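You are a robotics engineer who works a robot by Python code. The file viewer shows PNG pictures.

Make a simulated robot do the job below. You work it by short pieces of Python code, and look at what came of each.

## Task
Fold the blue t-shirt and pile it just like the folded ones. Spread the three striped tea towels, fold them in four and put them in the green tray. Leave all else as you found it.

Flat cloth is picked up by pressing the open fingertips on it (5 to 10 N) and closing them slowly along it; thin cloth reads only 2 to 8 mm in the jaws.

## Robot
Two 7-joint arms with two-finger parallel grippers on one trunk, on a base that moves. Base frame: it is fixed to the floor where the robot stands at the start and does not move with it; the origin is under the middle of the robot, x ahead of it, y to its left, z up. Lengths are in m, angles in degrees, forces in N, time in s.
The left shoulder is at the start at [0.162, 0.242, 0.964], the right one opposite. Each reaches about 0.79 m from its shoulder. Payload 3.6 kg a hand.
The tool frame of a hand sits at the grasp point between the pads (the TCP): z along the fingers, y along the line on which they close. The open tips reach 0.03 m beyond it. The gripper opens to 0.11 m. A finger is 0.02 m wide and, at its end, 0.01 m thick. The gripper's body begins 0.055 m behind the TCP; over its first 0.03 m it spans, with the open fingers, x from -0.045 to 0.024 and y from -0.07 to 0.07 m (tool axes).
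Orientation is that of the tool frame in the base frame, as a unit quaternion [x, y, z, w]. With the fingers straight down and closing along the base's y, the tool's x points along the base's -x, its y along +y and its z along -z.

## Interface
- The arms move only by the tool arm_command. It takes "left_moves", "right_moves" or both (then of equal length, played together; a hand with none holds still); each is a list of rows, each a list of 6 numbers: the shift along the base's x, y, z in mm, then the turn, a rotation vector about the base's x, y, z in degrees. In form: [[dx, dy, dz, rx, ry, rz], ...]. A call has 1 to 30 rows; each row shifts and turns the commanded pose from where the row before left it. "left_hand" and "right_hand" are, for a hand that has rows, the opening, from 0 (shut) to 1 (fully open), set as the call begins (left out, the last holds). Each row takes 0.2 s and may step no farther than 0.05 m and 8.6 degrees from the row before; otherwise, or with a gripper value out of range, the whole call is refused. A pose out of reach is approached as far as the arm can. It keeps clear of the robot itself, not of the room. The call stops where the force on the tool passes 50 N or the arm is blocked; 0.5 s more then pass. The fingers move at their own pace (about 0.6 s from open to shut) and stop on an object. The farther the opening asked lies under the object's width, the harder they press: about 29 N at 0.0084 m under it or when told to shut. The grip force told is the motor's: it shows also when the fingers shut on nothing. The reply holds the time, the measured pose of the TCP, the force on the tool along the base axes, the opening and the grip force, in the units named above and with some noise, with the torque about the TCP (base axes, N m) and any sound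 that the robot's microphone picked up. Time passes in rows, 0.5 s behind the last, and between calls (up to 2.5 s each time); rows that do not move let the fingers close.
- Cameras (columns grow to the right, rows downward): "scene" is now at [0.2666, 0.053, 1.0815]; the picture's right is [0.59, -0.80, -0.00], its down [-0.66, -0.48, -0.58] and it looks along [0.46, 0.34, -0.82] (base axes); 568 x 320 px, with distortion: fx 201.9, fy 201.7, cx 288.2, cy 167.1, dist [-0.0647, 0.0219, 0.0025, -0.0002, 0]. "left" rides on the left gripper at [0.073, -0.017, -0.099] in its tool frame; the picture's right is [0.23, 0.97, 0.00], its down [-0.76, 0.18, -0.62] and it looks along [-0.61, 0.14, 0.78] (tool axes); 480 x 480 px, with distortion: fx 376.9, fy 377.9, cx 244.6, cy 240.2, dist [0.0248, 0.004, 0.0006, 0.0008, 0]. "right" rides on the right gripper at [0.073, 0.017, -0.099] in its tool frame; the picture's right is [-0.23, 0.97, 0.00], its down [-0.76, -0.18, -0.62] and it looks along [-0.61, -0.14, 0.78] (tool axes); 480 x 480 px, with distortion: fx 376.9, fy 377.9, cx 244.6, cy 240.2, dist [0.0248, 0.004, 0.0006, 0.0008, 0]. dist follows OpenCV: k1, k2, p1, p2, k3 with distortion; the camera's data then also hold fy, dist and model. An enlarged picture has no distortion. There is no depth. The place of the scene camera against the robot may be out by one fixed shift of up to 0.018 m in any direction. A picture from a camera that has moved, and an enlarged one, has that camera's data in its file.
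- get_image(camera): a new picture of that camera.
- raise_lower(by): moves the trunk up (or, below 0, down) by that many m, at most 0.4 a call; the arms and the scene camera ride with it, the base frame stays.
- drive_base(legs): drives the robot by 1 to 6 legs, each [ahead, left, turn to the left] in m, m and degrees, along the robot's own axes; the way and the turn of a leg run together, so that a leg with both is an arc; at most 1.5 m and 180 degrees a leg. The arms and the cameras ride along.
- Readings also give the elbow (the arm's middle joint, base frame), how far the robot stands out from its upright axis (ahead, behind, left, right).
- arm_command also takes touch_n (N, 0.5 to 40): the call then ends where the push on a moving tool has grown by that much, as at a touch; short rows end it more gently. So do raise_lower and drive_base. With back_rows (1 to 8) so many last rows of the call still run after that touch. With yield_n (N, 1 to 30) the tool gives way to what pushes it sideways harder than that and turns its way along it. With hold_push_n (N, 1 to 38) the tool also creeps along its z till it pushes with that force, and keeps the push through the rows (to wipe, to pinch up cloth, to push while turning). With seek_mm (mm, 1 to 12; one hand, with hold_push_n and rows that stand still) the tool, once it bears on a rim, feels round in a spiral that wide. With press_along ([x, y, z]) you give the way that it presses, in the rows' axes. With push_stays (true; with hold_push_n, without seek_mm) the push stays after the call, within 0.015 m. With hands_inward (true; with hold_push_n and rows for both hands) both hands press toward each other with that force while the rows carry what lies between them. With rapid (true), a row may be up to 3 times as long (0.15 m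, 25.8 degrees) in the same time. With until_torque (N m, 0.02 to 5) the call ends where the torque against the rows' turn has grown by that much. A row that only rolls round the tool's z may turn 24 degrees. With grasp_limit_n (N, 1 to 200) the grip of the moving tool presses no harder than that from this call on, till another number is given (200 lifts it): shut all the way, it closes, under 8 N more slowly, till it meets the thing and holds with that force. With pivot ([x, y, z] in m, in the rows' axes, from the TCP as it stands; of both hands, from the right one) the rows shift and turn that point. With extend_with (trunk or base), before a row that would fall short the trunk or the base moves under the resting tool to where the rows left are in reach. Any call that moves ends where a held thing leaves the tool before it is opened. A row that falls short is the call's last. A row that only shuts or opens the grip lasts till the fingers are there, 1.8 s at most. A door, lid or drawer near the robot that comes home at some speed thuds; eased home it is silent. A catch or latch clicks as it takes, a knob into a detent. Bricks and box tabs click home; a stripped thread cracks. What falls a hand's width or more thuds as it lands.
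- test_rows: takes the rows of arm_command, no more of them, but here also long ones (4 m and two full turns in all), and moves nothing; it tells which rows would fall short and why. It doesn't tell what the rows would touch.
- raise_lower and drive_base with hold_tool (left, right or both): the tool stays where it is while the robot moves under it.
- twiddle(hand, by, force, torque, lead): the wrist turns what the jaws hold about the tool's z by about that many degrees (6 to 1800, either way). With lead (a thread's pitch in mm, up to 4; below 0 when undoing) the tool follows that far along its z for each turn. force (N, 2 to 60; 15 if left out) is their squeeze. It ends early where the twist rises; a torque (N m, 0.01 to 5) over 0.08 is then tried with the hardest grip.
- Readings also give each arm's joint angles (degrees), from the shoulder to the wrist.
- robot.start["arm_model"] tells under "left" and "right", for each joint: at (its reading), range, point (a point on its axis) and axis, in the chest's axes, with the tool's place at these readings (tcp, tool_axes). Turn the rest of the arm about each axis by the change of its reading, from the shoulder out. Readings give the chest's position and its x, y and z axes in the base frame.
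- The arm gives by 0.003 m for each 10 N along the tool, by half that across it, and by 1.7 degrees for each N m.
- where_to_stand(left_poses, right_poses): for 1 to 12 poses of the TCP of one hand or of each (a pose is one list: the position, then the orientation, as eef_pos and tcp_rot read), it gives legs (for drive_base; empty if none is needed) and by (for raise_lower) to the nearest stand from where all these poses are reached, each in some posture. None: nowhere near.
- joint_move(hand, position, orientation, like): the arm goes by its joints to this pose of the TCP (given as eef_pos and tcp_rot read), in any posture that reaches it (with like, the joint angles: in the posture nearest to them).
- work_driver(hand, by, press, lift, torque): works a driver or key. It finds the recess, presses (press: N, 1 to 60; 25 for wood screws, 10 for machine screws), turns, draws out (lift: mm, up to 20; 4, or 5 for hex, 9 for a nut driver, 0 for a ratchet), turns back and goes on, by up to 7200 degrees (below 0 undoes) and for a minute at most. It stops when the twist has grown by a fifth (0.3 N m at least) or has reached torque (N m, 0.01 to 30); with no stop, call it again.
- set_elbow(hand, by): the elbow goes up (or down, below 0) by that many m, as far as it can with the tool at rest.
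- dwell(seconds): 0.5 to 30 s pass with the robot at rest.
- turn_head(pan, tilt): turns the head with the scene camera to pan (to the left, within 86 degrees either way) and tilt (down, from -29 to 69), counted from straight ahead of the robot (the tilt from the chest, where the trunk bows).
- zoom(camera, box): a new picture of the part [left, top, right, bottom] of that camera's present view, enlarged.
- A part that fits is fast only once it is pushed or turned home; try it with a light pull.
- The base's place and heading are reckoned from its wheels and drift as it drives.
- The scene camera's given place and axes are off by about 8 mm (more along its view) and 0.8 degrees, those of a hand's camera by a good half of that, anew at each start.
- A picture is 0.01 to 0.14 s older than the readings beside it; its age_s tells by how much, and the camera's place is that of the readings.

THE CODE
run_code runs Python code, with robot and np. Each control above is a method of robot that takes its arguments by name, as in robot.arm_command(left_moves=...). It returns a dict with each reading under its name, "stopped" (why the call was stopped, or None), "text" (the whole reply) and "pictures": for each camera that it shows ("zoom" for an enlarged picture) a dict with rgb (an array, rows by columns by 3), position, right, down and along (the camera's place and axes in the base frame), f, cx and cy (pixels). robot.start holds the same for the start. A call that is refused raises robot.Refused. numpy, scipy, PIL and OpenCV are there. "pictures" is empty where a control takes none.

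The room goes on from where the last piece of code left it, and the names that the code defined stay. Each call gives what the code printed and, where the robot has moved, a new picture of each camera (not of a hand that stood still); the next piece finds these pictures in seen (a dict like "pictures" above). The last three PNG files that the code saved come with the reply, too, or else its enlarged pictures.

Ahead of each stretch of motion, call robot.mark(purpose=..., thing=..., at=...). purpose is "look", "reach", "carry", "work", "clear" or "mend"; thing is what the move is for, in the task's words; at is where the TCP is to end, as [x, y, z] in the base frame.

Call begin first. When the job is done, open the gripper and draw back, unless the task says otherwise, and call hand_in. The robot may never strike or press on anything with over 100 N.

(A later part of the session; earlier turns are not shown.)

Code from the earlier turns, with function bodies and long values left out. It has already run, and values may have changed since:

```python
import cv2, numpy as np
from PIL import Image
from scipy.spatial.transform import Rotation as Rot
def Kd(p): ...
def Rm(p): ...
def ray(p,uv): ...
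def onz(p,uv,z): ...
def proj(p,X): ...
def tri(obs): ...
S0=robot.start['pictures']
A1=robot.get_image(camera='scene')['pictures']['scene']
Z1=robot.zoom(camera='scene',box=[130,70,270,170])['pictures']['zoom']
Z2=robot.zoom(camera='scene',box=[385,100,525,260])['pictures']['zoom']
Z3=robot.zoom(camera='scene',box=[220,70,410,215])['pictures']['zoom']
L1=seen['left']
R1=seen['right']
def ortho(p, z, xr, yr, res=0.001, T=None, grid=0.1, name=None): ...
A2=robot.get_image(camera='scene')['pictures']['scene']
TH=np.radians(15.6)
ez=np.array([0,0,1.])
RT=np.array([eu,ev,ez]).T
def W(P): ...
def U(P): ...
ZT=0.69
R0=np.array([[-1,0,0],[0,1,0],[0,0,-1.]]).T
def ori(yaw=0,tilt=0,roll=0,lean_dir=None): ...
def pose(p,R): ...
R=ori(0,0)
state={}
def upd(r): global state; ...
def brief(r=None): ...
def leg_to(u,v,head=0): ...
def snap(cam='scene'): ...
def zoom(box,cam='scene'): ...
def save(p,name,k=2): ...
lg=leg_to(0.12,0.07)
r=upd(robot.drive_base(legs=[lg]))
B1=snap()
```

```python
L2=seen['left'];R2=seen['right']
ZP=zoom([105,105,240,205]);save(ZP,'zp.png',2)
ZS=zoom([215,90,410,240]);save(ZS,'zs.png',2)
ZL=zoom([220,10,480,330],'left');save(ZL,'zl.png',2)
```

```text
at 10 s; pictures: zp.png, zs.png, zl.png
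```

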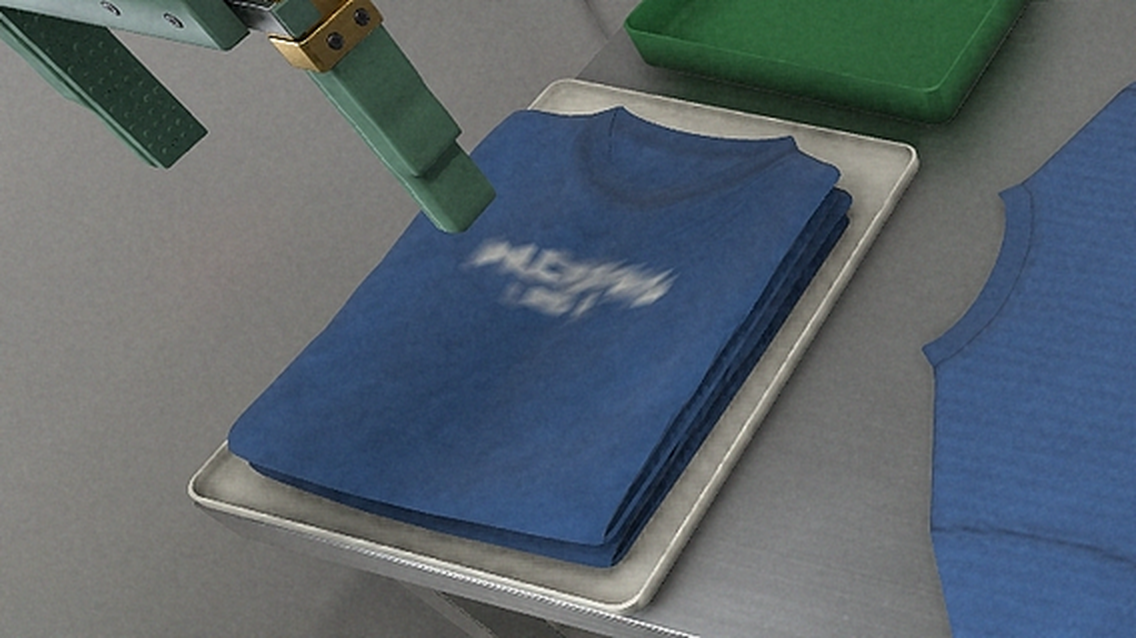

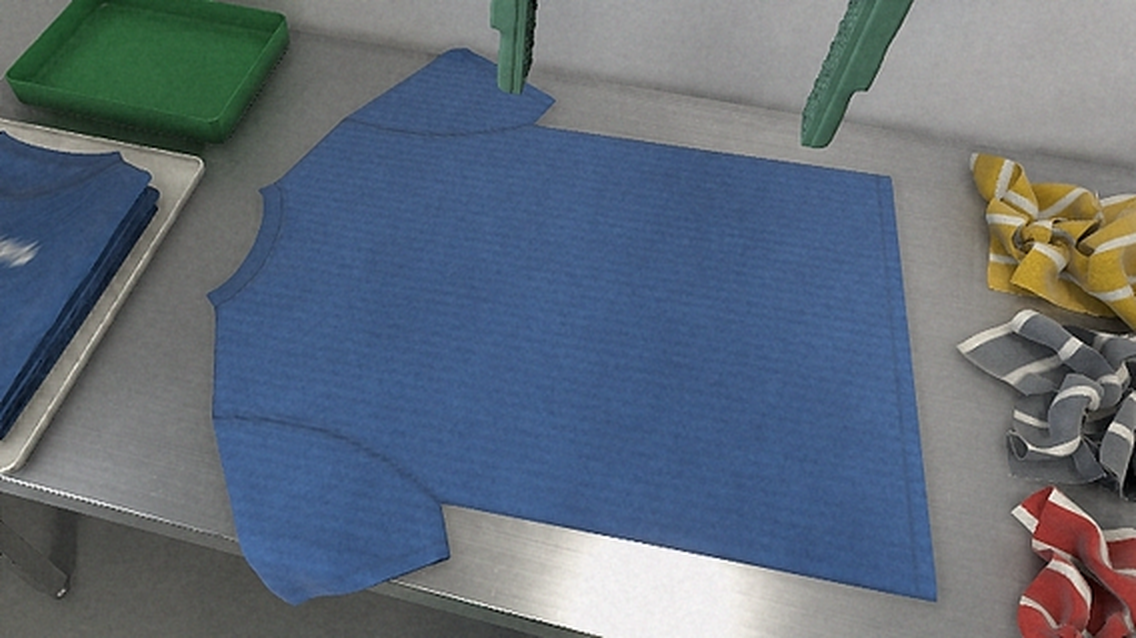

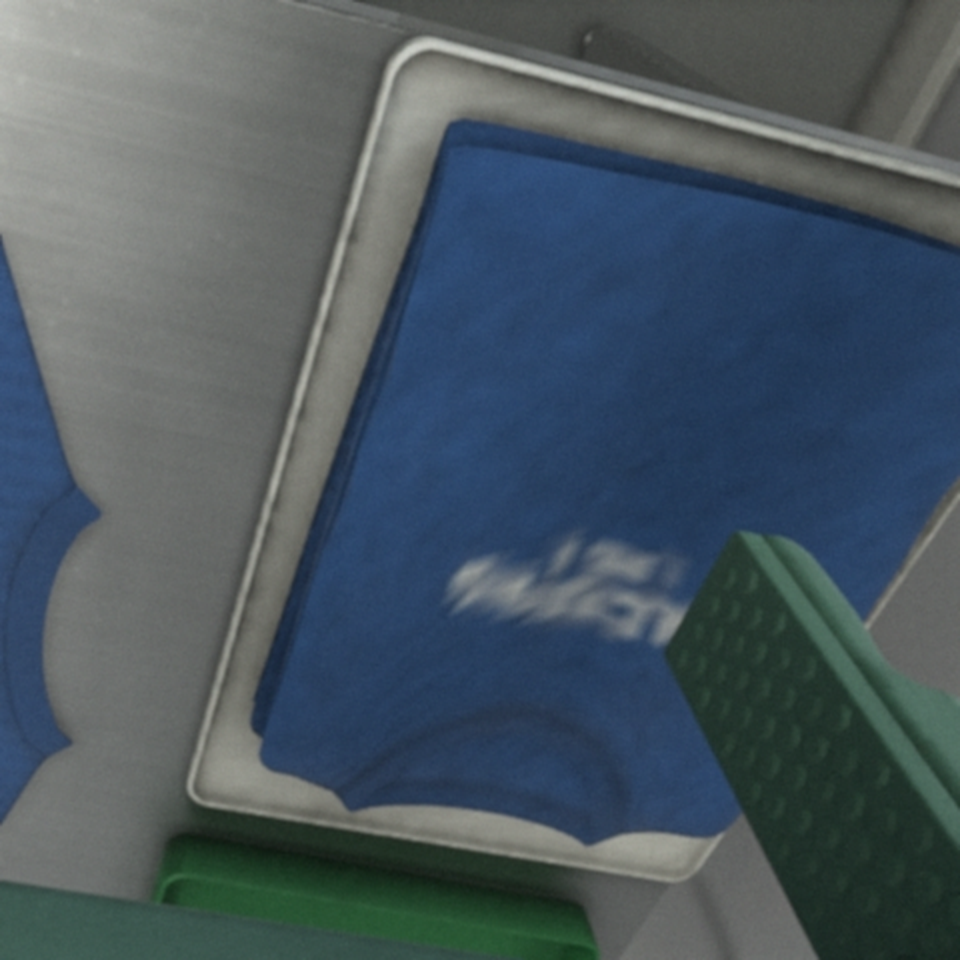

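```python
def t2(*obs):
    X,res=tri([(p,np.array(uv)/k) for p,uv,k in obs]); return U(X),res
print('my collar near',t2((ZP,(922,349),2),(ZL,(101,515),2)))
print('my collar far',t2((ZP,(999,194),2),(ZL,(73,744),2)))
print('pile near right',t2((ZP,(602,543),2),(ZL,(450,147),2)))
print('pile far right',t2((ZP,(840,178),2),(ZL,(261,762),2)))
print('pile collar r',t2((ZP,(792,137),2),(ZL,(351,811),2)))
print('pile collar l',t2((ZP,(621,106),2),(ZL,(588,845),2)))
print('hem near',t2((ZS,(937,601),2),(R2,(37,78),1)))
print('hem far',t2((ZS,(891,177),2),(R2,(170,298),1)))
print('armpit far',t2((ZS,(536,124),2),(R2,(352,262),1)))
print('near tip',t2((ZS,(293,605),2),(S0['left'],(200,42),1)))
for z in (0.69,0.70):
  print(z,U(onz(ZS,np.array([(937,601),(891,177),(536,124),(442,503),(207,295),(260,190),(213,416),(343,120),(556,101),(450,557),(460,48)])/2,z)))
for z in (0.73,0.74):
  print(z,U(onz(ZP,np.array([(228,443),(602,543),(840,178),(517,111),(621,106),(792,137)])/2,z)))
```

```text
my collar near (array([0.7121, 0.5049, 0.6711]), array([0.0003, 0.0003]))
my collar far (array([0.88  , 0.5157, 0.6676]), array([0.0034, 0.0034]))
pile near right (array([0.4903, 0.6123, 0.7091]), array([0.0054, 0.0054]))
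pile far right (array([0.841 , 0.6286, 0.695 ]), array([0.0041, 0.0041]))
pile collar r (array([0.8868, 0.7021, 0.6773]), array([0.0026, 0.0026]))
pile collar l (array([0.8994, 0.8815, 0.6571]), array([0.0014, 0.0014]))
hem near (array([ 0.5511, -0.2174,  0.7081]), array([0.0075, 0.0075]))
hem far (array([ 1.0549, -0.199 ,  0.695 ]), array([0.0082, 0.0082]))
armpit far (array([0.9552, 0.2036, 0.7757]), array([0.0042, 0.0042]))
near tip (array([0.4329, 0.3039, 0.6231]), array([0.0027, 0.0027]))
0.69 [[ 0.5625 -0.2338  0.69  ]
 [ 1.0695 -0.2092  0.69  ]
 [ 1.0511  0.2139  0.69  ]
 [ 0.5392  0.1902  0.69  ]
 [ 0.7002  0.4939  0.69  ]
 [ 0.8573  0.5     0.69  ]
 [ 0.5678  0.4261  0.69  ]
 [ 0.996   0.4475  0.69  ]
 [ 1.0998  0.1984  0.69  ]
 [ 0.4933  0.17    0.69  ]
 [ 1.1718  0.3441  0.69  ]]
0.7 [[ 0.5581 -0.2291  0.7   ]
 [ 1.0579 -0.2048  0.7   ]
 [ 1.0397  0.2122  0.7   ]
 [ 0.5352  0.1888  0.7   ]
 [ 0.6939  0.4883  0.7   ]
 [ 0.8487  0.4943  0.7   ]
 [ 0.5633  0.4214  0.7   ]
 [ 0.9854  0.4425  0.7   ]
 [ 1.0877  0.1969  0.7   ]
 [ 0.4899  0.1689  0.7   ]
 [ 1.1587  0.3405  0.7   ]]
0.73 [[0.4899 0.8676 0.73  ]
 [0.4883 0.5954 0.73  ]
 [0.8065 0.5996 0.73  ]
 [0.8076 0.8778 0.73  ]
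 [0.8337 0.8024 0.73  ]
 [0.837  0.6557 0.73  ]]
0.74 [[0.4864 0.8559 0.74  ]
 [0.4848 0.5879 0.74  ]
 [0.7982 0.5919 0.74  ]
 [0.7992 0.866  0.74  ]
 [0.825  0.7917 0.74  ]
 [0.8282 0.6472 0.74  ]]
at 10 s; pictures: none, as the robot has not moved
```

```python
from scipy.optimize import least_squares
def corr(p,e):
    q=dict(p);R=Rm(p)
    Rn=Rot.from_rotvec(e[:3]).as_matrix()@R
    q['right'],q['down'],q['along']=Rn
    q['position']=np.array(p['position'])+e[3:6]@R
    return q
V={'S0s':(S0['scene'],'s',1,0),'S0l':(S0['left'],'l',1,0),'S0r':(S0['right'],'r',1,0),'L1':(L1,'l',1,0),'R1':(R1,'r',1,0),'Z1':(Z1,'s',2,0),'Z3':(Z3,'s',2,0),'Z2':(Z2,'s',2,0),'A2':(A2,'s',2,0),'A1':(A1,'s',2,0),
   'ZS':(ZS,'s',2,1),'ZP':(ZP,'s',2,1),'ZL':(ZL,'l',2,1),'L2':(L2,'l',1,1),'R2':(R2,'r',1,1),'B1':(B1,'s',2,1)}
OB={'HN':('T',{'S0r':(200,262),'R1':(216,141),'Z3':(889,597),'ZS':(937,601),'R2':(37,78),'A2':(447,367),'Z2':(324,420)}),
'HF':('T',{'Z3':(902,224),'ZS':(891,177),'R2':(170,298),'A2':(312,262),'Z2':(335,88)}),
'AN':('T',{'L1':(149,96),'Z3':(432,472),'ZS':(442,503),'S0s':(245,149),'A2':(256,552)}),
'UN':('T',{'L1':(124,59),'Z3':(433,518),'ZS':(450,557),'A2':(280,563),'S0s':(245,165)}),
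'SN':('T',{'L1':(325,109),'Z3':(232,382),'ZS':(213,416),'S0l':(397,258),'L2':(166,82),'ZP':(931,528),'Z1':(818,552)}),
'CN':('T',{'L1':(361,190),'Z3':(238,278),'ZS':(207,295),'ZP':(922,349),'ZL':(101,515),'Z1':(826,404)}),
'CF':('T',{'L1':(353,268),'Z3':(294,193),'ZS':(260,190),'ZP':(999,194),'ZL':(73,744),'Z1':(906,282)}),
'AF':('T',{'Z3':(560,155),'ZS':(536,124),'R2':(352,262),'A2':(130,382)}),
'UF':('T',{'Z3':(582,135),'ZS':(556,101),'A2':(129,364)}),
'tipN':(None,{'S0l':(200,42),'S0s':(190,180),'Z3':(286,552),'ZS':(293,605)}),
'tipF':(None,{'S0s':(282,38),'Z3':(497,82),'ZS':(460,48)}),
'PNR':(None,{'ZP':(602,543),'ZL':(450,147),'Z1':(536,533)}),
'PFR':(None,{'ZP':(840,178),'ZL':(261,762)}),
'PCR':(None,{'ZP':(792,137),'ZL':(351,811),'Z1':(728,221)}),
'PCL':(None,{'ZP':(621,106),'ZL':(588,845)}),
'legL':(0,{'A1':(407,406),'S0s':(166,198),'B1':(386,460),'ZS':(60,596),'ZL':(587,38),'Z3':(78,588)}),
'legD':(0,{'A2':(572,452),'A1':(748,570),'R1':(147,36),'S0r':(122,61),'B1':(763,598)}),
'dark':(None,{'A2':(543,312),'A1':(918,485),'R1':(70,160),'B1':(967,552)}),
}
names=list(OB)
def BA(zfix=None):
    X0=np.array([tri([(V[k][0],(np.array(uv)+0.5)/V[k][2]-0.5) for k,uv in OB[n][1].items()])[0] for n in names])
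    def f(x,show=False):
        E={'s':x[0:6],'l':x[6:12],'r':x[12:18]};zt=x[18];dr=x[19:22];sh=x[22:25];X=x[25:].reshape(-1,3)
        out=[x[0:3]/0.009,x[3:6]/0.007,x[6:9]/0.006,x[9:12]/0.004,x[12:15]/0.006,x[15:18]/0.004,dr/np.array([0.003,0.003,0.004]),sh/0.007]
        if zfix: out.append([(zt-zfix)/0.001])
        for i,n in enumerate(names):
            c,ob=OB[n]
            if c=='T': out.append([(X[i,2]-zt)/0.001])
            elif c==0: out.append([(X[i,2]-0.01)/0.01])
            for k,uv in ob.items():
                p,cam,s,st=V[k];q=corr(p,E[cam]);Xi=X[i].copy()
                if cam=='s': q['position']=q['position']+sh
                if st: Xi=Xi+np.array([dr[0]-dr[2]*Xi[1],dr[1]+dr[2]*Xi[0],0])
                e=(proj(q,Xi)-((np.array(uv)+0.5)/s-0.5))/(1.2 if c!=0 else 2)
                out.append(e)
                if show and np.abs(e).max()>2: print(n,k,e)
        return np.concatenate(out)
    s=least_squares(f,np.r_[np.zeros(18),0.69,np.zeros(6),X0.ravel()],loss='soft_l1',x_scale=0.01)
    f(s.x,True);x=s.x
    print('cost',s.cost,'\nscene',np.degrees(x[0:3]),x[3:6],'\nleft',np.degrees(x[6:9]),x[9:12],'\nright',np.degrees(x[12:15]),x[15:18],'\nzt',x[18],'drift',x[19:22],'shift',x[22:25])
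    for i,n in enumerate(names): print(n,U(x[25:].reshape(-1,3)[i]))
    return x
xb=BA()
```

```text
cost 18.78620474973445 
scene [0.0234 0.2936 0.1711] [ 0.0009  0.0034 -0.0016] 
left [-0.679  -0.0622 -0.5676] [-0.0062 -0.0023  0.0072] 
right [-0.0676 -0.0233  0.1861] [ 0.0033  0.005  -0.0038] 
zt 0.7039495133679098 drift [ 0.0004 -0.0021  0.0033] shift [-0.0044  0.0097 -0.0005]
HN [ 0.5511 -0.2131  0.7038]
HF [ 1.0465 -0.1875  0.704 ]
AN [0.5281 0.2013 0.7038]
UN [0.4833 0.1809 0.704 ]
SN [0.5545 0.4313 0.7043]
CN [0.6853 0.4985 0.704 ]
CF [0.8397 0.5066 0.7039]
AF [1.0294 0.2249 0.7039]
UF [1.0764 0.211  0.704 ]
tipN [0.4198 0.3052 0.6649]
tipF [1.1342 0.3494 0.7133]
PNR [0.479  0.6016 0.7374]
PFR [0.7977 0.6084 0.7373]
PCR [0.8347 0.6723 0.7255]
PCL [0.8294 0.8187 0.7269]
legL [0.4936 0.8621 0.01  ]
legD [ 0.4095 -0.4133  0.0098]
dark [ 0.4396 -0.3786  0.8073]
at 10 s; pictures: none, as the robot has not moved
```

```python
E={'scene':xb[0:6],'left':xb[6:12],'right':xb[12:18]};SH=xb[22:25]
def C(p,cam='scene'):
    q=corr(p,E[cam])
    if cam=='scene': q['position']=q['position']+SH
    q['cam']=cam
    return q
def snap(cam='scene'): return C(robot.get_image(camera=cam)['pictures'][cam],cam)
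def zoom(box,cam='scene'): return C(robot.zoom(camera=cam,box=[int(x) for x in box])['pictures']['zoom'],cam)
ZT=0.704
def px(p,uv,z=None,k=1):
    return U(onz(p,(np.array(uv,float)+0.5)/k-0.5,ZT if z is None else z))
def tt(*obs):
    X,res=tri([(p,(np.array(uv,float)+0.5)/k-0.5) for p,uv,k in obs]); return U(X),res
def top(p,ur,vr,z=None,res=0.001,name='top.png',grid=0.05):
    return ortho(p,ZT if z is None else z,ur,vr,res=res,T=W,grid=grid,name=name)
def cur(h): return U(state[h+'_eef_pos']),Rot.from_quat(state[h+'_tcp_rot'])
def tcp(tip,R): return np.array(tip,float)-0.03*U(R.apply([0,0,1]))
from scipy.spatial.transform import Slerp
from scipy.interpolate import PchipInterpolator
def curve(h,wps,ts=None):
    """smooth curve from the present pose through waypoints (pos in table frame, Rot or None)"""
    p0,r0=cur(h);P=[p0];Rs=[r0]
    for p,R in wps: P.append(np.array(p,float));Rs.append(R if R is not None else Rs[-1])
    P=np.array(P)
    if ts is None:
        d=[max(np.linalg.norm(P[i+1]-P[i]),(Rs[i+1]*Rs[i].inv()).magnitude()*0.3,1e-4) for i in range(len(P)-1)]
        ts=np.r_[0,np.cumsum(d)]/sum(d)
    else: ts=np.r_[0,ts]
    f=PchipInterpolator(ts,P);sl=Slerp(ts,Rot.concatenate(Rs))
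    return lambda t:(f(t),sl(float(np.clip(t,0,ts[-1]))))
def ease(n,a=0.25):
    t=np.linspace(0,1,2001);v=np.minimum(1,np.minimum(t,1-t)/a+0.15);s=np.r_[0,np.cumsum((v[1:]+v[:-1])/2)];s/=s[-1]
    return np.interp(np.linspace(0,1,n+1),t,s)
def mkrows(fs,step=0.04,dstep=8.0,nmin=2):
    for n in range(nmin,200):
        s=ease(n);out={};ok=True
        for h,f in fs.items():
            Q=[f(x) for x in s];rows=[]
            for (a,ra),(b,rb) in zip(Q[:-1],Q[1:]):
                d=W(b-a);rv=(rb*ra.inv()).as_rotvec(degrees=True)
                if np.linalg.norm(d)>step or np.linalg.norm(rv)>dstep: ok=False;break
                rows.append([float(x) for x in np.r_[d*1000,rv]])
            if not ok: break
            out[h+'_moves']=rows
        if ok: return out
def plan(L=None,R=None,ts=None,**kw):
    fs={}
    if L is not None: fs['left']=L if callable(L) else curve('left',L,ts)
    if R is not None: fs['right']=R if callable(R) else curve('right',R,ts)
    return mkrows(fs,**kw)
def test(rows):
    n=len(next(iter(rows.values())))
    if n>30:
        k=int(np.ceil(n/30));rr={}
        for key,v in rows.items():
            v=np.array(v);o=[]
            for i in range(0,n,k):
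                R=Rot.identity()
                for x in v[i:i+k]: R=Rot.from_rotvec(x[3:],degrees=True)*R
                o.append([float(x) for x in np.r_[v[i:i+k,:3].sum(0),R.as_rotvec(degrees=True)]])
            rr[key]=o
        rows=rr
    t=robot.test_rows(**rows)['text'];print(n,'rows:',t);return t
last={}
def run(rows,lh=None,rh=None,quiet=False,**kw):
    n=len(next(iter(rows.values())));k=int(np.ceil(n/30));m=int(np.ceil(n/k))
    for i in range(0,n,m):
        a={key:v[i:i+m] for key,v in rows.items()}
        if lh is not None: a['left_hand']=float(lh)
        if rh is not None: a['right_hand']=float(rh)
        r=upd(robot.arm_command(**a,**kw))
        for c,p in r['pictures'].items(): last[c]=C(p,c)
        extra=[l for l in r['text'].split('\n') if not l.startswith(('t:','left_','right_','trunk','robot x','stands','chest','head'))]
        if extra: print(extra)
        if r['stopped']: print('STOPPED',r['stopped']);break
    if not quiet: brief()
    return r
def still(hs,n): return {h+'_moves':[[0.]*6]*n for h in hs}
def mark(purpose,thing,p): robot.mark(purpose=purpose,thing=thing,at=[float(x) for x in W(p)])
ZSc,ZPc,B1c=C(ZS),C(ZP),C(B1)
print('pile',px(ZPc,[(228,443),(602,543),(840,178),(517,111),(621,106),(792,137),(325,330),(680,415)],0.737,2))
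print('edge',px(ZSc,[(20,483),(230,540),(420,587),(600,634)],None,2))
_=top(B1c,(0.35,1.25),(-0.65,0.95),res=0.00125,grid=0.1)
```

```text
pile [[0.4781 0.8719 0.737 ]
 [0.4776 0.6019 0.737 ]
 [0.7923 0.6075 0.737 ]
 [0.7924 0.8835 0.737 ]
 [0.8185 0.8088 0.737 ]
 [0.8222 0.6633 0.737 ]
 [0.571  0.8762 0.737 ]
 [0.5724 0.607  0.737 ]]
edge [[0.4464 0.5688 0.704 ]
 [0.4471 0.366  0.704 ]
 [0.4513 0.1974 0.704 ]
 [0.4532 0.0474 0.704 ]]
at 10 s; pictures: top.png
```

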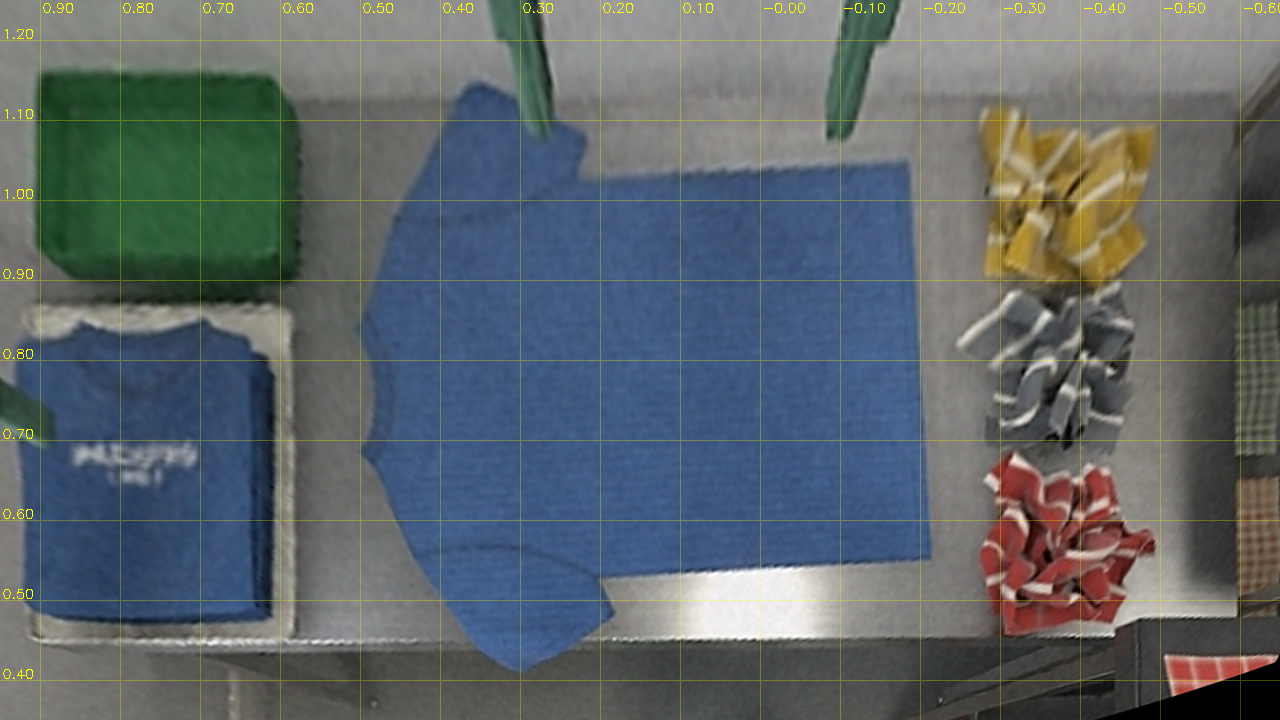

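```python
LM=dict(zip(['HN','HF','AF','AN','CN','CF','SN','SF','UF','UN'],px(ZSc,[(937,601),(891,177),(536,124),(442,503),(207,295),(260,190),(213,416),(343,120),(556,101),(450,557)],None,2)))
Hc=(LM['HN']+LM['HF'])/2;Cc=(LM['CN']+LM['CF'])/2
es=(Cc-Hc)/np.linalg.norm(Cc-Hc);ew=np.array([es[1],-es[0],0])
def SW(s,w,dz=0): return Hc+s*es+w*ew+dz*ez
def toSW(p): return np.array([(np.array(p)-Hc)@es,(np.array(p)-Hc)@ew])
for k,v in LM.items(): print(k,v,toSW(v))
SY=np.degrees(np.arctan2(ew[1],ew[0]));print('yaw',SY)
mark('reach','blue t-shirt',(0.43,0.305,0.80))
upd(robot.turn_head(pan=3,tilt=57))
upd(robot.raise_lower(by=-0.18));brief()
for yw in (90,-90):
    RR=ori(SY+yw,0)
    rows=plan(R=[(SW(0.016,-0.228,0.11),RR)]);test(rows)
RL=ori(0,0)
rows=plan(L=[((0.43,0.305,0.79),RL)]);test(rows)
rows=plan(L=[((0.43,0.305,0.79),RL),((0.43,0.305,0.69),RL)]);test(rows)
```

```text
HN [ 0.5518 -0.2139  0.704 ] [ 0.0001 -0.2479]
HF [ 1.0468 -0.1869  0.704 ] [-0.0001  0.2479]
AF [1.0277 0.2265 0.704 ] [0.4136 0.2516]
AN [0.5272 0.2004 0.704 ] [ 0.4153 -0.2495]
CN [0.6836 0.499  0.704 ] [ 0.7047 -0.0769]
CF [0.8373 0.5058 0.704 ] [0.703  0.0769]
SN [0.5542 0.4318 0.704 ] [ 0.6448 -0.2098]
SF [0.9732 0.455  0.704 ] [0.6448 0.2098]
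UF [1.0753 0.2116 0.704 ] [0.3961 0.2984]
UN [0.4823 0.1804 0.704 ] [ 0.3978 -0.2954]
yaw 3.1651178849046073
t 14.2 stopped=None
 l tcp [0.4614 0.5151 0.9338] tip [0.4618 0.515  0.9038] z [ 0.01 -0.   -1.  ] y [-0.01  1.   -0.  ] F [-0.  -0.1  0.2] gap 0.1100 gf 0.0
    q [-30.5, 76.4, 59.7, 129.4, 141.4, -134.8, 79.4] elbow [0.204 0.622 1.04 ]
 r tcp [0.5318 0.0983 1.0149] tip [0.5319 0.0987 0.9849] z [ 0.    0.01 -1.  ] y [-0.    1.    0.01] F [-0.2  0.1  0. ] gap 0.1100 gf 0.1
    q [131.7, 9.5, -95.9, 102.9, -94.4, 99.1, -119.9] elbow [ 0.507 -0.192  1.226]
 base uv [0.1195 0.0729] head 0.3 trunk [-0.204, 0.559] chest [0.209 0.072 1.09 ]
15 rows: right hand would fall short: row 9, 10, 11, 12, 13, 14, 15 (row 9: joint 7 at its end (1 is at the shoulder); short by 0.028 m and 7.0 degrees; another posture of the arm reaches the last pose; with extend_with the robot looks for a place from which the rows are in reach)
14 rows: every row is in reach
8 rows: left hand would fall short: row 5, 6, 7, 8 (row 5: joint 4 at its end (1 is at the shoulder); short by 0.04 m and 0.0 degrees; the last pose is in reach with the trunk moved by 0.05 m; with extend_with the robot looks for a place from which the rows are in reach)
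14 rows: left hand would fall short: row 4, 5, 6, 7, 8 (row 4: joint 4 at its end (1 is at the shoulder); short by 0.009 m and 0.0 degrees; another posture of the arm reaches the last pose; with extend_with the robot looks for a place from which the rows are in reach)
at 14 s; pictures: scene, right, left
```

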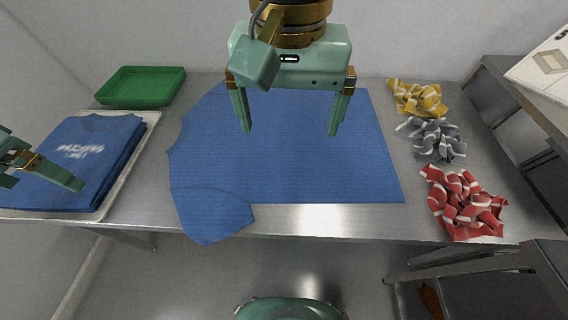

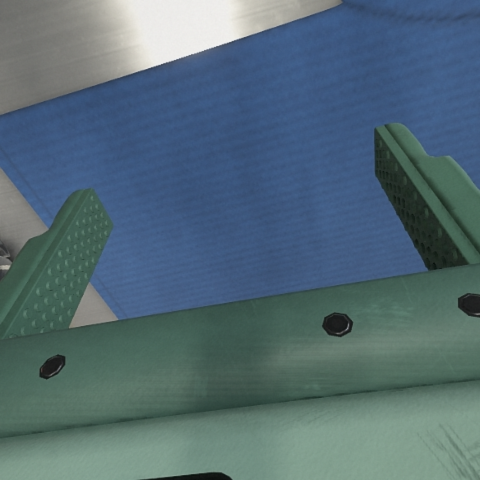

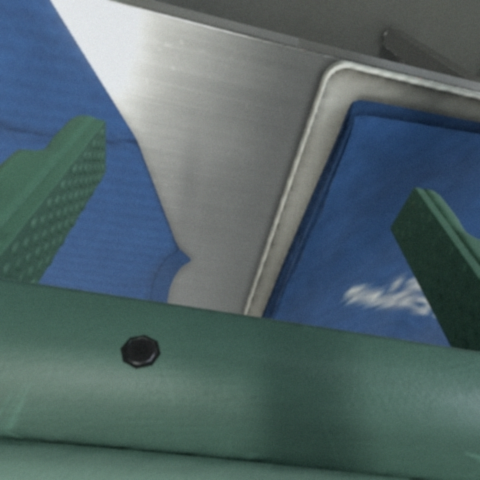

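```python
RL=ori(0,-12);RR=ori(SY-45,0)
dg=(es+ew)/np.sqrt(2)
gR=LM['HN']+0.030*dg
rows=plan(L=[((0.46,0.40,0.82),ori(0,-8)),((0.437,0.305,0.765),RL)],R=[(gR+np.array([0,0.06,0.17]),ori(SY-35,0)),(gR+0.075*ez,RR)])
t=test(rows)
if 'short' not in t:
    mark('reach','blue t-shirt',gR+0.075*ez)
    run(rows,lh=0.85,rh=0.04/0.11)
```

```text
13 rows: every row is in reach
["left joints allow a turn about the tool's z of: [270.0, -70.0]", "right joints allow a turn about the tool's z of: [300.0, -80.0]"]
t 17.9 stopped=None
 l tcp [0.4368 0.3043 0.7643] tip [0.4305 0.3044 0.735 ] z [-0.21  0.   -0.98] y [0. 1. 0.] F [-0.3  0.2  0. ] gap 0.0941 gf 0.1
    q [-57.6, 134.3, 35.2, 135.1, 99.5, -62.4, 98.3] elbow [0.453 0.525 1.136]
 r tcp [ 0.5721 -0.1917  0.7782] tip [ 0.5719 -0.1918  0.7482] z [-0.01 -0.   -1.  ] y [ 0.67  0.75 -0.01] F [0.  0.1 0. ] gap 0.0403 gf 0.1
    q [109.5, 54.9, -119.8, 116.7, -121.2, 78.3, -97.4] elbow [ 0.428 -0.41   1.09 ]
 base uv [0.1195 0.0729] head 0.3 trunk [-0.204, 0.559] chest [0.209 0.071 1.091]
at 18 s; pictures: scene, right, left
```

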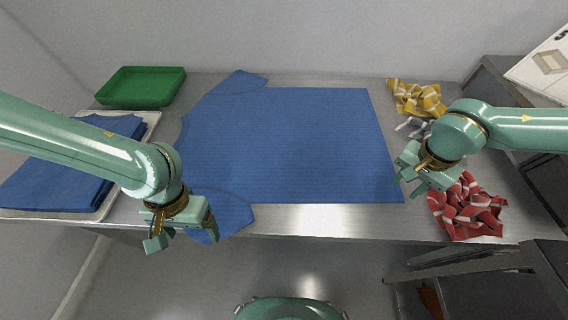

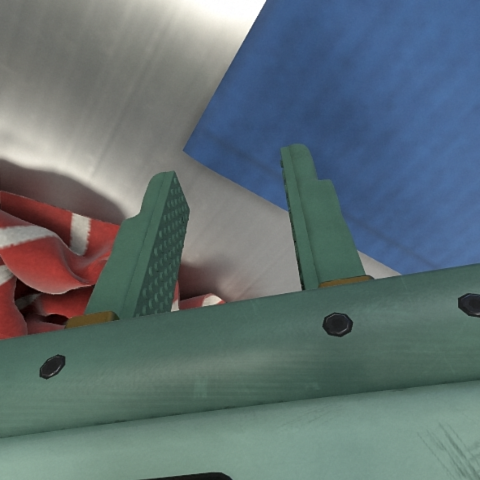

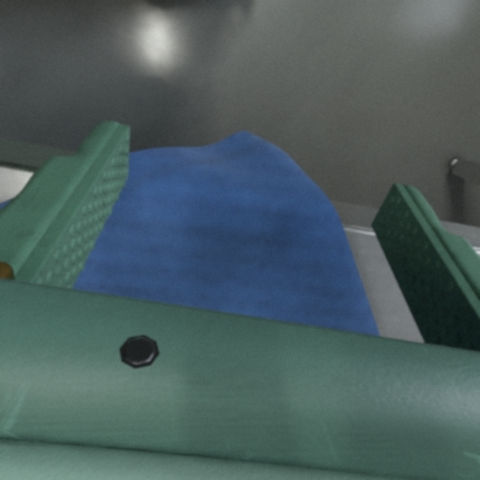

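```python
def fingerpts(h):
    p=np.array(state[h+'_eef_pos']);R=Rot.from_quat(state[h+'_tcp_rot']);g=state[h+'_finger_gap']/2
    return p+R.apply([(sx*0.01,sy*g,0.03) for sy in(-1,1) for sx in(-1,1)])
for h in('left','right'):
    print(h,'raw',proj(seen[h],fingerpts(h)).round(0).tolist(),'corr',proj(last[h],fingerpts(h)).round(0).tolist())
print('corner',px(last['right'],(183,150)),px(seen['right'],(183,150)),LM['HN'])
print('edge',px(last['left'],[(355,229),(470,250),(10,168)]),px(seen['left'],[(355,229),(470,250),(10,168)]))
print('tip',tt((last['left'],(243,131),1),(C(S0['left'],'left'),(200,42),1),(ZSc,(293,605),2),(last['scene'],(204,245),1)))
print('cloth at the edge',px(last['left'],[(343,226),(30,175)]))
ZA=zoom([120,150,300,260]);save(ZA,'za.png')
```

```text
Traceback (most recent call last):
  File "code17", line 6, in <module>
    print(h,'raw',proj(seen[h],fingerpts(h)).round(0).tolist(),'corr',proj(last[h],fingerpts(h)).round(0).tolist())
                                                                           ~~~~^^^
KeyError: 'left'
at 18 s; pictures: none, as the robot has not moved
```

```python
def snaps():
    for c in('scene','left','right'): last[c]=snap(c)
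snaps()
for h in('left','right'):
    print(h,'raw',proj(seen[h],fingerpts(h)).round(0).tolist(),'corr',proj(last[h],fingerpts(h)).round(0).tolist())
print('corner',px(last['right'],(183,150)),px(seen['right'],(183,150)),LM['HN'])
print('edge',px(last['left'],[(355,229),(470,250),(10,168)]),px(seen['left'],[(355,229),(470,250),(10,168)]))
print('tip',tt((last['left'],(243,131),1),(C(S0['left'],'left'),(200,42),1),(ZSc,(293,605),2),(last['scene'],(204,245),1)))
print('cloth at the edge',px(last['left'],[(343,226),(30,175)]))
ZA=zoom([120,150,300,260]);save(ZA,'za.png')
```

```text
left raw [[121.0, 184.0], [123.0, 136.0], [346.0, 228.0], [366.0, 188.0]] corr [[131.0, 193.0], [133.0, 143.0], [366.0, 236.0], [388.0, 195.0]]
right raw [[203.0, 218.0], [188.0, 176.0], [300.0, 199.0], [293.0, 153.0]] corr [[196.0, 207.0], [181.0, 165.0], [291.0, 188.0], [283.0, 143.0]]
corner [ 0.554  -0.2161  0.704 ] [ 0.5498 -0.2138  0.704 ] [ 0.5518 -0.2139  0.704 ]
edge [[0.4489 0.3596 0.704 ]
 [0.449  0.4217 0.704 ]
 [0.4498 0.2019 0.704 ]] [[0.4512 0.369  0.704 ]
 [0.4508 0.4341 0.704 ]
 [0.4536 0.2031 0.704 ]]
tip (array([0.4185, 0.3032, 0.6738]), array([0.0043, 0.0029, 0.0021, 0.0032]))
cloth at the edge [[0.4485 0.3533 0.704 ]
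 [0.4513 0.2098 0.704 ]]
at 18 s; pictures: za.png
```

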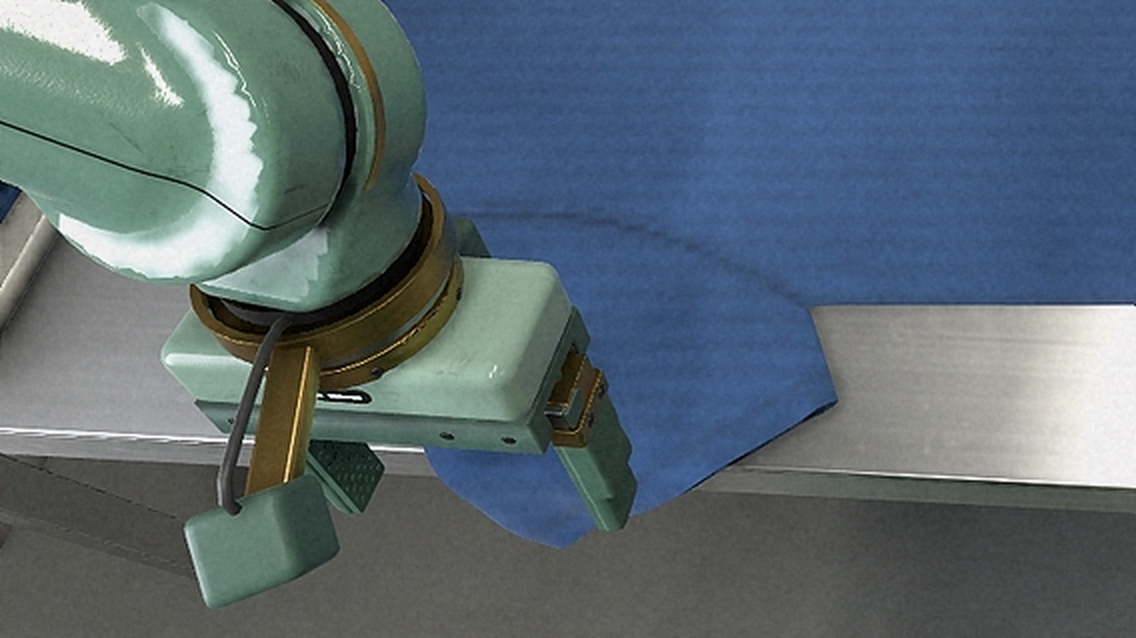

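```python
FO={'l':[(0.11,[(105,172),(106,122),(391,230),(415,188)]),(0.0941,[(128,177),(130,126),(373,225),(395,184)])],
    'r':[(0.11,[(113,226),(92,188),(375,175),(374,128)]),(0.0403,[(190,211),(174,171),(286,192),(279,148)])]}
def camtool(h,p,st):
    R=Rot.from_quat(st[h+'_tcp_rot']);q=dict(p)
    q['position']=R.inv().apply(np.array(p['position'])-st[h+'_eef_pos'])
    for k in('right','down','along'): q[k]=R.inv().apply(p[k])
    return q
CT={'l':camtool('left',seen['left'],state),'r':camtool('right',seen['right'],state)}
V['L3']=(seen['left'],'l',1,1);V['R3']=(seen['right'],'r',1,1);V['S3']=(seen['scene'],'s',1,1)
OB['HN'][1].update({'R3':(183,150),'S3':(404.5,202.5)});OB['tipN'][1].update({'L3':(243,131),'S3':(204,245)})
OB['HF'][1].update({'S3':(366.5,88)});OB['AN'][1].update({'S3':(251.5,203)});OB['UN'][1].update({'S3':(255,221.5)});OB['UF'][1].update({'S3':(268.5,79)})
def BA2(zfix=None,nz=0.003):
    names=list(OB)
    X0=np.array([tri([(V[k][0],(np.array(uv)+0.5)/V[k][2]-0.5) for k,uv in OB[n][1].items()])[0] for n in names])
    hv=[k for k in V if V[k][1]!='s' and k!='ZL'];nh=len(hv)
    def f(x,show=False):
        E={'s':x[0:6],'l':x[6:12],'r':x[12:18]};zt=x[18];dr=x[19:22];sh=x[22:25];fg=x[25:28];ho=dict(zip(hv,x[28:28+3*nh].reshape(-1,3)));ho['ZL']=ho['L2'];X=x[28+3*nh:].reshape(-1,3)
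        out=[x[0:3]/0.009,x[3:6]/0.007,x[6:9]/0.006,x[9:12]/np.array([.004,.004,.007]),x[12:15]/0.006,x[15:18]/np.array([.004,.004,.007]),dr/np.array([0.003,0.003,0.004]),sh/0.007,fg/0.001,x[28:28+3*nh]/0.002]
        if zfix: out.append([(zt-zfix)/0.002])
        for c in 'lr':
            q=corr(CT[c],E[c])
            for g,uvs in FO[c]:
                P=np.array([(sx*(0.01+fg[0]),sy*(g/2+fg[1]),0.03+fg[2]) for sy in(-1,1) for sx in(-1,1)])
                e=(proj(q,P)-uvs)/2;out.append(e.ravel())
                if show: print(c,g,(e*2).round(1).tolist())
        for i,n in enumerate(names):
            c,ob=OB[n]
            if c=='T': out.append([(X[i,2]-zt)/0.001])
            elif c==0: out.append([(X[i,2]-0.01)/0.01])
            for k,uv in ob.items():
                p,cam,s,st=V[k];q=corr(p,E[cam]);Xi=X[i].copy()
                q['position']=q['position']+(sh if cam=='s' else ho[k])
                if not st: Xi=Xi-np.array([dr[0]-dr[2]*Xi[1],dr[1]+dr[2]*Xi[0],0])
                e=(proj(q,Xi)-((np.array(uv)+0.5)/s-0.5))/(1.2 if c!=0 else 2)
                out.append(e)
                if show and np.abs(e).max()>2: print(n,k,e)
        return np.concatenate(out)
    s=least_squares(f,np.r_[np.zeros(18),0.70,np.zeros(9+3*nh),X0.ravel()],loss='soft_l1',x_scale=0.01)
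    f(s.x,True);x=s.x
    print('cost',s.cost,'\nscene',np.degrees(x[0:3]),x[3:6],'\nleft',np.degrees(x[6:9]),x[9:12],'\nright',np.degrees(x[12:15]),x[15:18],'\nzt',x[18],'drift',x[19:22],'shift',x[22:25],'finger',x[25:28])
    print(dict(zip(hv,x[28:28+3*nh].reshape(-1,3))))
    for i,n in enumerate(names): print(n,U(x[28+3*nh:].reshape(-1,3)[i]))
    return x
xb=BA2()
```

```text
l 0.11 [[0.2, 1.5], [-0.8, -0.3], [0.1, -1.2], [0.2, -0.6]]
l 0.0941 [[0.0, 1.0], [0.2, 1.1], [-0.6, 0.2], [-0.0, -0.8]]
r 0.11 [[-0.2, -0.5], [-0.3, -0.1], [0.2, -0.3], [0.6, 0.2]]
r 0.0403 [[-0.1, -0.4], [0.4, -0.3], [0.4, -0.1], [-0.6, 0.8]]
CN L1 [0.2743 2.332 ]
cost 25.00479686701959 
scene [-0.0213  0.2976  0.1609] [ 0.0011  0.0048 -0.0005] 
left [-0.8602  0.0447 -0.3887] [-0.0066  0.0022  0.0117] 
right [0.3264 0.0358 0.249 ] [ 0.0056  0.0017 -0.0025] 
zt 0.70224298544229 drift [ 0.0004 -0.0017  0.003 ] shift [ 0.0007  0.0101 -0.0019] finger [-0.0004  0.0003  0.0001]
{'S0l': array([-0.0004, -0.0012, -0.0003]), 'S0r': array([ 0.002 , -0.0003,  0.0012]), 'L1': array([-0.0006,  0.0001,  0.    ]), 'R1': array([0.0009, 0.0001, 0.0001]), 'L2': array([ 0.0003, -0.0002, -0.0003]), 'R2': array([-0.    , -0.001 , -0.0003]), 'L3': array([-0.0025,  0.0018, -0.    ]), 'R3': array([-0.0001,  0.0004, -0.0002])}
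HN [ 0.5554 -0.2135  0.7023]
HF [ 1.0513 -0.1872  0.7022]
AN [0.532  0.1992 0.7021]
UN [0.4869 0.1788 0.7023]
SN [0.5577 0.4294 0.7026]
CN [0.6886 0.4975 0.7022]
CF [0.8428 0.5061 0.7021]
AF [1.0328 0.2255 0.7022]
UF [1.0805 0.2113 0.7023]
tipN [0.4236 0.3024 0.665 ]
tipF [1.138  0.3499 0.711 ]
PNR [0.4824 0.6005 0.7344]
PFR [0.8018 0.6087 0.7338]
PCR [0.8382 0.6726 0.7223]
PCL [0.832  0.819  0.7235]
legL [0.4943 0.8571 0.0116]
legD [ 0.4172 -0.4159  0.0095]
dark [ 0.4438 -0.3779  0.8073]
at 18 s; pictures: none, as the robot has not moved
```

```python
E={'scene':xb[0:6],'left':xb[6:12],'right':xb[12:18]};SH=xb[22:25];ZT=0.7025
snaps()
hn=px(last['right'],(183,150));print(hn,px(last['left'],[(355,229),(470,250),(10,168)]))
gR=hn+0.030*dg
rows=plan(L=[((0.434,0.298,0.735),RL),((0.434,0.298,0.688),RL)],R=[(gR+0.05*ez,RR),(gR+0.035*ez,RR)],step=0.02)
test(rows)
mark('reach','blue t-shirt',gR+0.03*ez)
run(rows,lh=0.93)
r=run(still(['right'],3),hold_push_n=7)
```

```text
[ 0.5553 -0.2139  0.7025] [[0.454  0.3598 0.7025]
 [0.4539 0.4213 0.7025]
 [0.4554 0.2027 0.7025]]
5 rows: every row is in reach
["left joints allow a turn about the tool's z of: [270.0, -70.0]", "right joints allow a turn about the tool's z of: [300.0, -80.0]"]
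t 19.3 stopped=None
 l tcp [0.4348 0.2981 0.6882] tip [0.4287 0.2981 0.6588] z [-0.2   0.   -0.98] y [-0.01  1.    0.  ] F [-0.2 -0.1  0.3] gap 0.1019 gf 0.0
    q [-66.5, 146.8, 27.0, 126.1, 83.8, -45.5, 103.5] elbow [0.497 0.473 1.104]
 r tcp [ 0.5751 -0.1916  0.7375] tip [ 0.5751 -0.1914  0.7075] z [ 0.    0.01 -1.  ] y [0.67 0.75 0.01] F [0. 0. 0.] gap 0.0403 gf 0.1
    q [103.5, 53.0, -120.2, 112.7, -123.5, 72.6, -95.3] elbow [ 0.435 -0.404  1.069]
 base uv [0.1195 0.0729] head 0.3 trunk [-0.204, 0.559] chest [0.209 0.071 1.091]
["right joints allow a turn about the tool's z of: [300.0, -90.0]"]
t 20.2 stopped=None
 l tcp [0.4343 0.2982 0.6886] tip [0.4282 0.2982 0.6592] z [-0.2   0.   -0.98] y [-0.01  1.    0.  ] F [-0.3 -0.   0.1] gap 0.1019 gf 0.1
    q [-66.5, 146.8, 27.1, 126.2, 83.7, -45.6, 103.5] elbow [0.496 0.473 1.104]
 r tcp [ 0.575  -0.1915  0.7328] tip [ 0.5751 -0.1913  0.7028] z [ 0.    0.01 -1.  ] y [0.67 0.75 0.01] F [-0.4 -0.4  2.9] gap 0.0403 gf 0.2
    q [102.7, 52.7, -120.2, 112.1, -123.9, 72.0, -95.0] elbow [ 0.437 -0.403  1.066]
 base uv [0.1195 0.0729] head 0.3 trunk [-0.204, 0.559] chest [0.208 0.071 1.091]
at 20 s; pictures: scene, right, left
```

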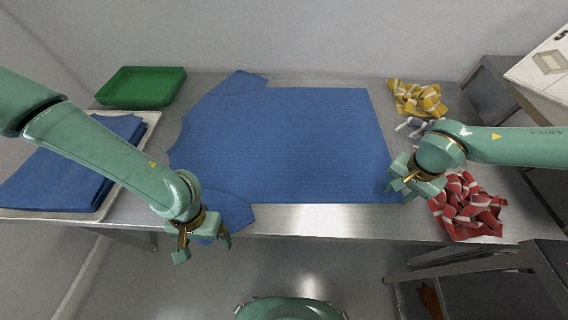

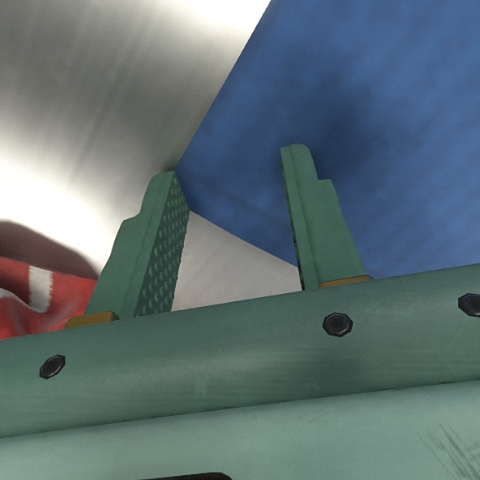

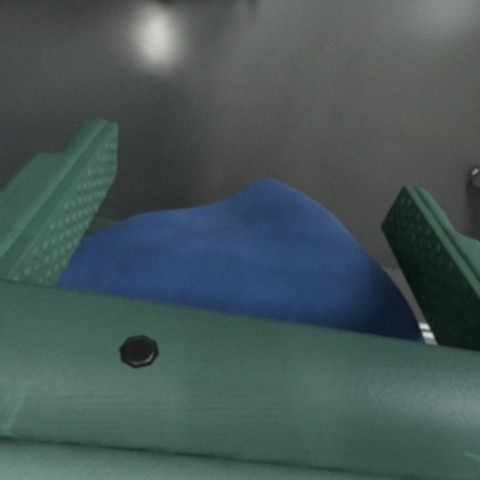

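```python
mark('work','blue t-shirt',gR+0.03*ez)
r=run(still(['right'],3),hold_push_n=7,quiet=True);print(state['right_ft_force'],state['right_eef_pos'])
r=run(still(['right'],6),rh=0,hold_push_n=7,grasp_limit_n=25)
r=run(still(['left'],6),lh=0,grasp_limit_n=25)
```

```text
["right joints allow a turn about the tool's z of: [300.0, -90.0]"]
[-0.2, -0.9, 6.1] [0.6052, -0.0298, 0.7325]
["right joints allow a turn about the tool's z of: [300.0, -90.0]"]
t 23.6 stopped=None
 l tcp [0.4344 0.2983 0.6886] tip [0.4283 0.2983 0.6592] z [-0.2   0.   -0.98] y [-0.01  1.    0.  ] F [-0.2 -0.   0. ] gap 0.1019 gf 0.0
    q [-66.4, 146.8, 27.1, 126.2, 83.7, -45.6, 103.5] elbow [0.496 0.473 1.104]
 r tcp [ 0.5756 -0.1907  0.7322] tip [ 0.5759 -0.1906  0.7022] z [ 0.01  0.   -1.  ] y [0.67 0.75 0.01] F [ 0.  -0.6  6.1] gap 0.0031 gf 29.0
    q [102.6, 52.6, -120.2, 112.4, -124.7, 72.0, -94.1] elbow [ 0.437 -0.402  1.066]
 base uv [0.1195 0.0729] head 0.3 trunk [-0.204, 0.559] chest [0.208 0.071 1.091]
["left joints allow a turn about the tool's z of: [270.0, -70.0]"]
t 29.8 stopped=None
 l tcp [0.4338 0.2988 0.6883] tip [0.4277 0.2988 0.6589] z [-0.2  -0.   -0.98] y [-0.01  1.    0.  ] F [-0.2 -0.1  0.3] gap 0.0000 gf 4.5
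    q [-66.5, 146.7, 26.9, 126.2, 83.7, -45.4, 103.3] elbow [0.496 0.474 1.104]
 r tcp [ 0.5756 -0.1906  0.7322] tip [ 0.576  -0.1906  0.7022] z [ 0.01  0.   -1.  ] y [0.67 0.75 0.01] F [ 0.2 -0.5  6.3] gap 0.0031 gf 29.0
    q [102.6, 52.6, -120.2, 112.4, -124.7, 72.0, -94.2] elbow [ 0.437 -0.402  1.066]
 base uv [0.1195 0.0729] head 0.3 trunk [-0.204, 0.559] chest [0.208 0.071 1.091]
at 30 s; pictures: scene, right, left
```

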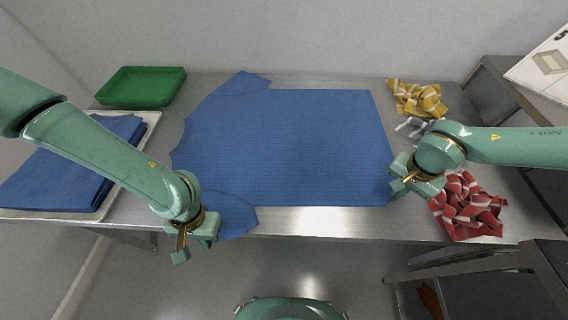

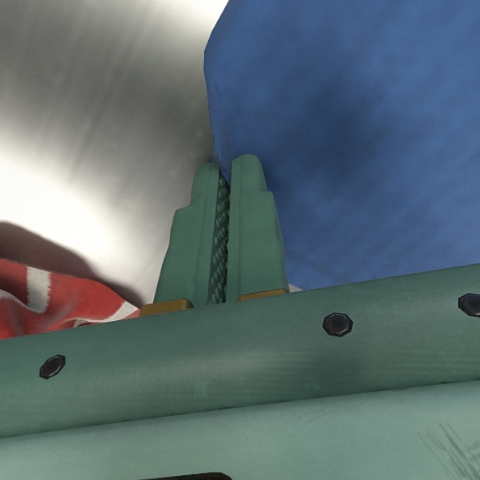

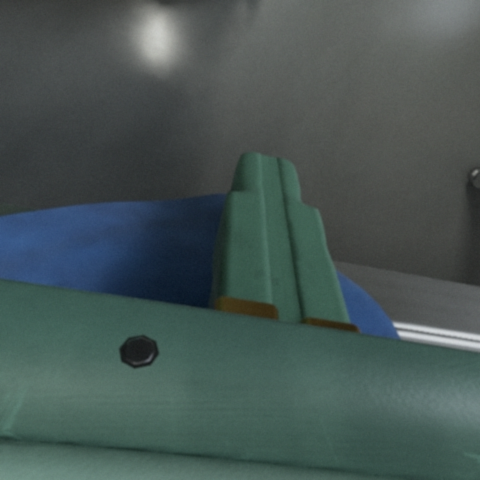

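```python
snaps()
ZA=zoom([150,55,430,260]);_=top(ZA,(0.38,1.2),(-0.3,0.6),name='top.png')
RL=ori(0,0)
gL=np.array([0.468,0.288,ZT])
rows=plan(L=[((0.432,0.294,0.735),ori(0,-9)),((0.452,0.290,0.752),ori(0,-4)),(gL+0.044*ez,RL),(gL+0.034*ez,RL)],step=0.02)
test(rows)
```

```text
7 rows: every row is in reach
at 30 s; pictures: scene, top.png
```

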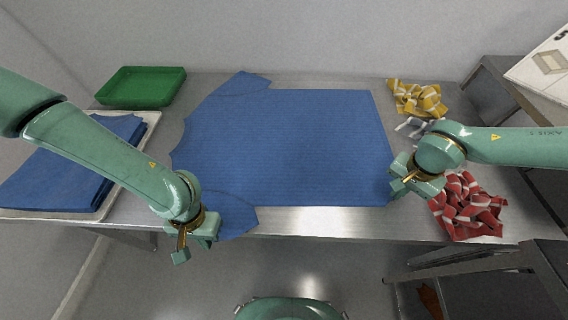

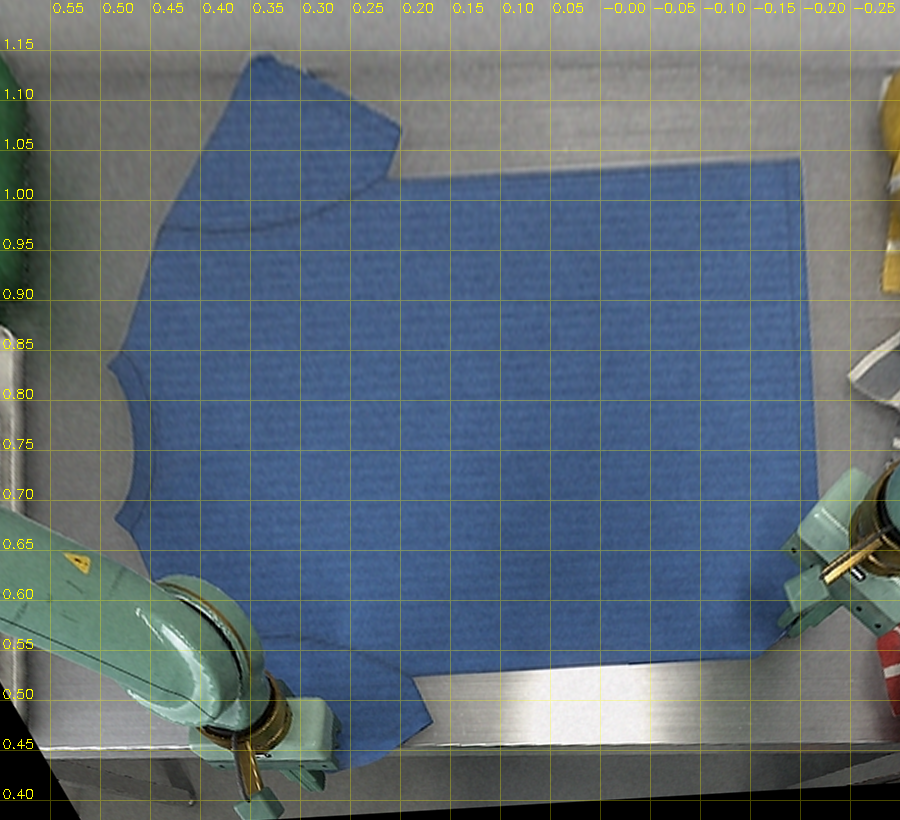

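```python
mark('mend','blue t-shirt',gL+0.03*ez)
run(rows,lh=0.04/0.11,quiet=True)
def pinch(hs,n1=5,n2=5,F=7):
    run(still(hs,n1),hold_push_n=F,quiet=True)
    print('push',[(state[h+'_ft_force'],round(state[h+'_eef_pos'][2],4)) for h in hs])
    return run(still(hs,n2),lh=0 if 'left' in hs else None,rh=0 if 'right' in hs else None,hold_push_n=F,grasp_limit_n=25)
r=pinch(['left'])
```

```text
["left joints allow a turn about the tool's z of: [290.0, -60.0]"]
["left joints allow a turn about the tool's z of: [290.0, -60.0]"]
push [([0.6, 1.0, 7.3], 0.7326)]
["left joints allow a turn about the tool's z of: [290.0, -60.0]"]
t 34.9 stopped=None
 l tcp [0.4683 0.2869 0.7327] tip [0.4684 0.2869 0.7027] z [ 0. -0. -1.] y [ 0.  1. -0.] F [ 0.7 -0.2  7. ] gap 0.0036 gf 28.6
    q [-62.6, 140.6, 34.1, 133.3, 76.3, -57.7, 114.8] elbow [0.478 0.499 1.121]
 r tcp [ 0.5756 -0.1906  0.7322] tip [ 0.576  -0.1906  0.7022] z [ 0.01  0.   -1.  ] y [0.67 0.75 0.01] F [0.8 0.1 6.2] gap 0.0031 gf 28.7
    q [102.6, 52.6, -120.1, 112.3, -124.7, 72.0, -94.1] elbow [ 0.437 -0.402  1.066]
 base uv [0.1195 0.0729] head 0.3 trunk [-0.204, 0.559] chest [0.208 0.071 1.091]
at 35 s; pictures: scene, left
```

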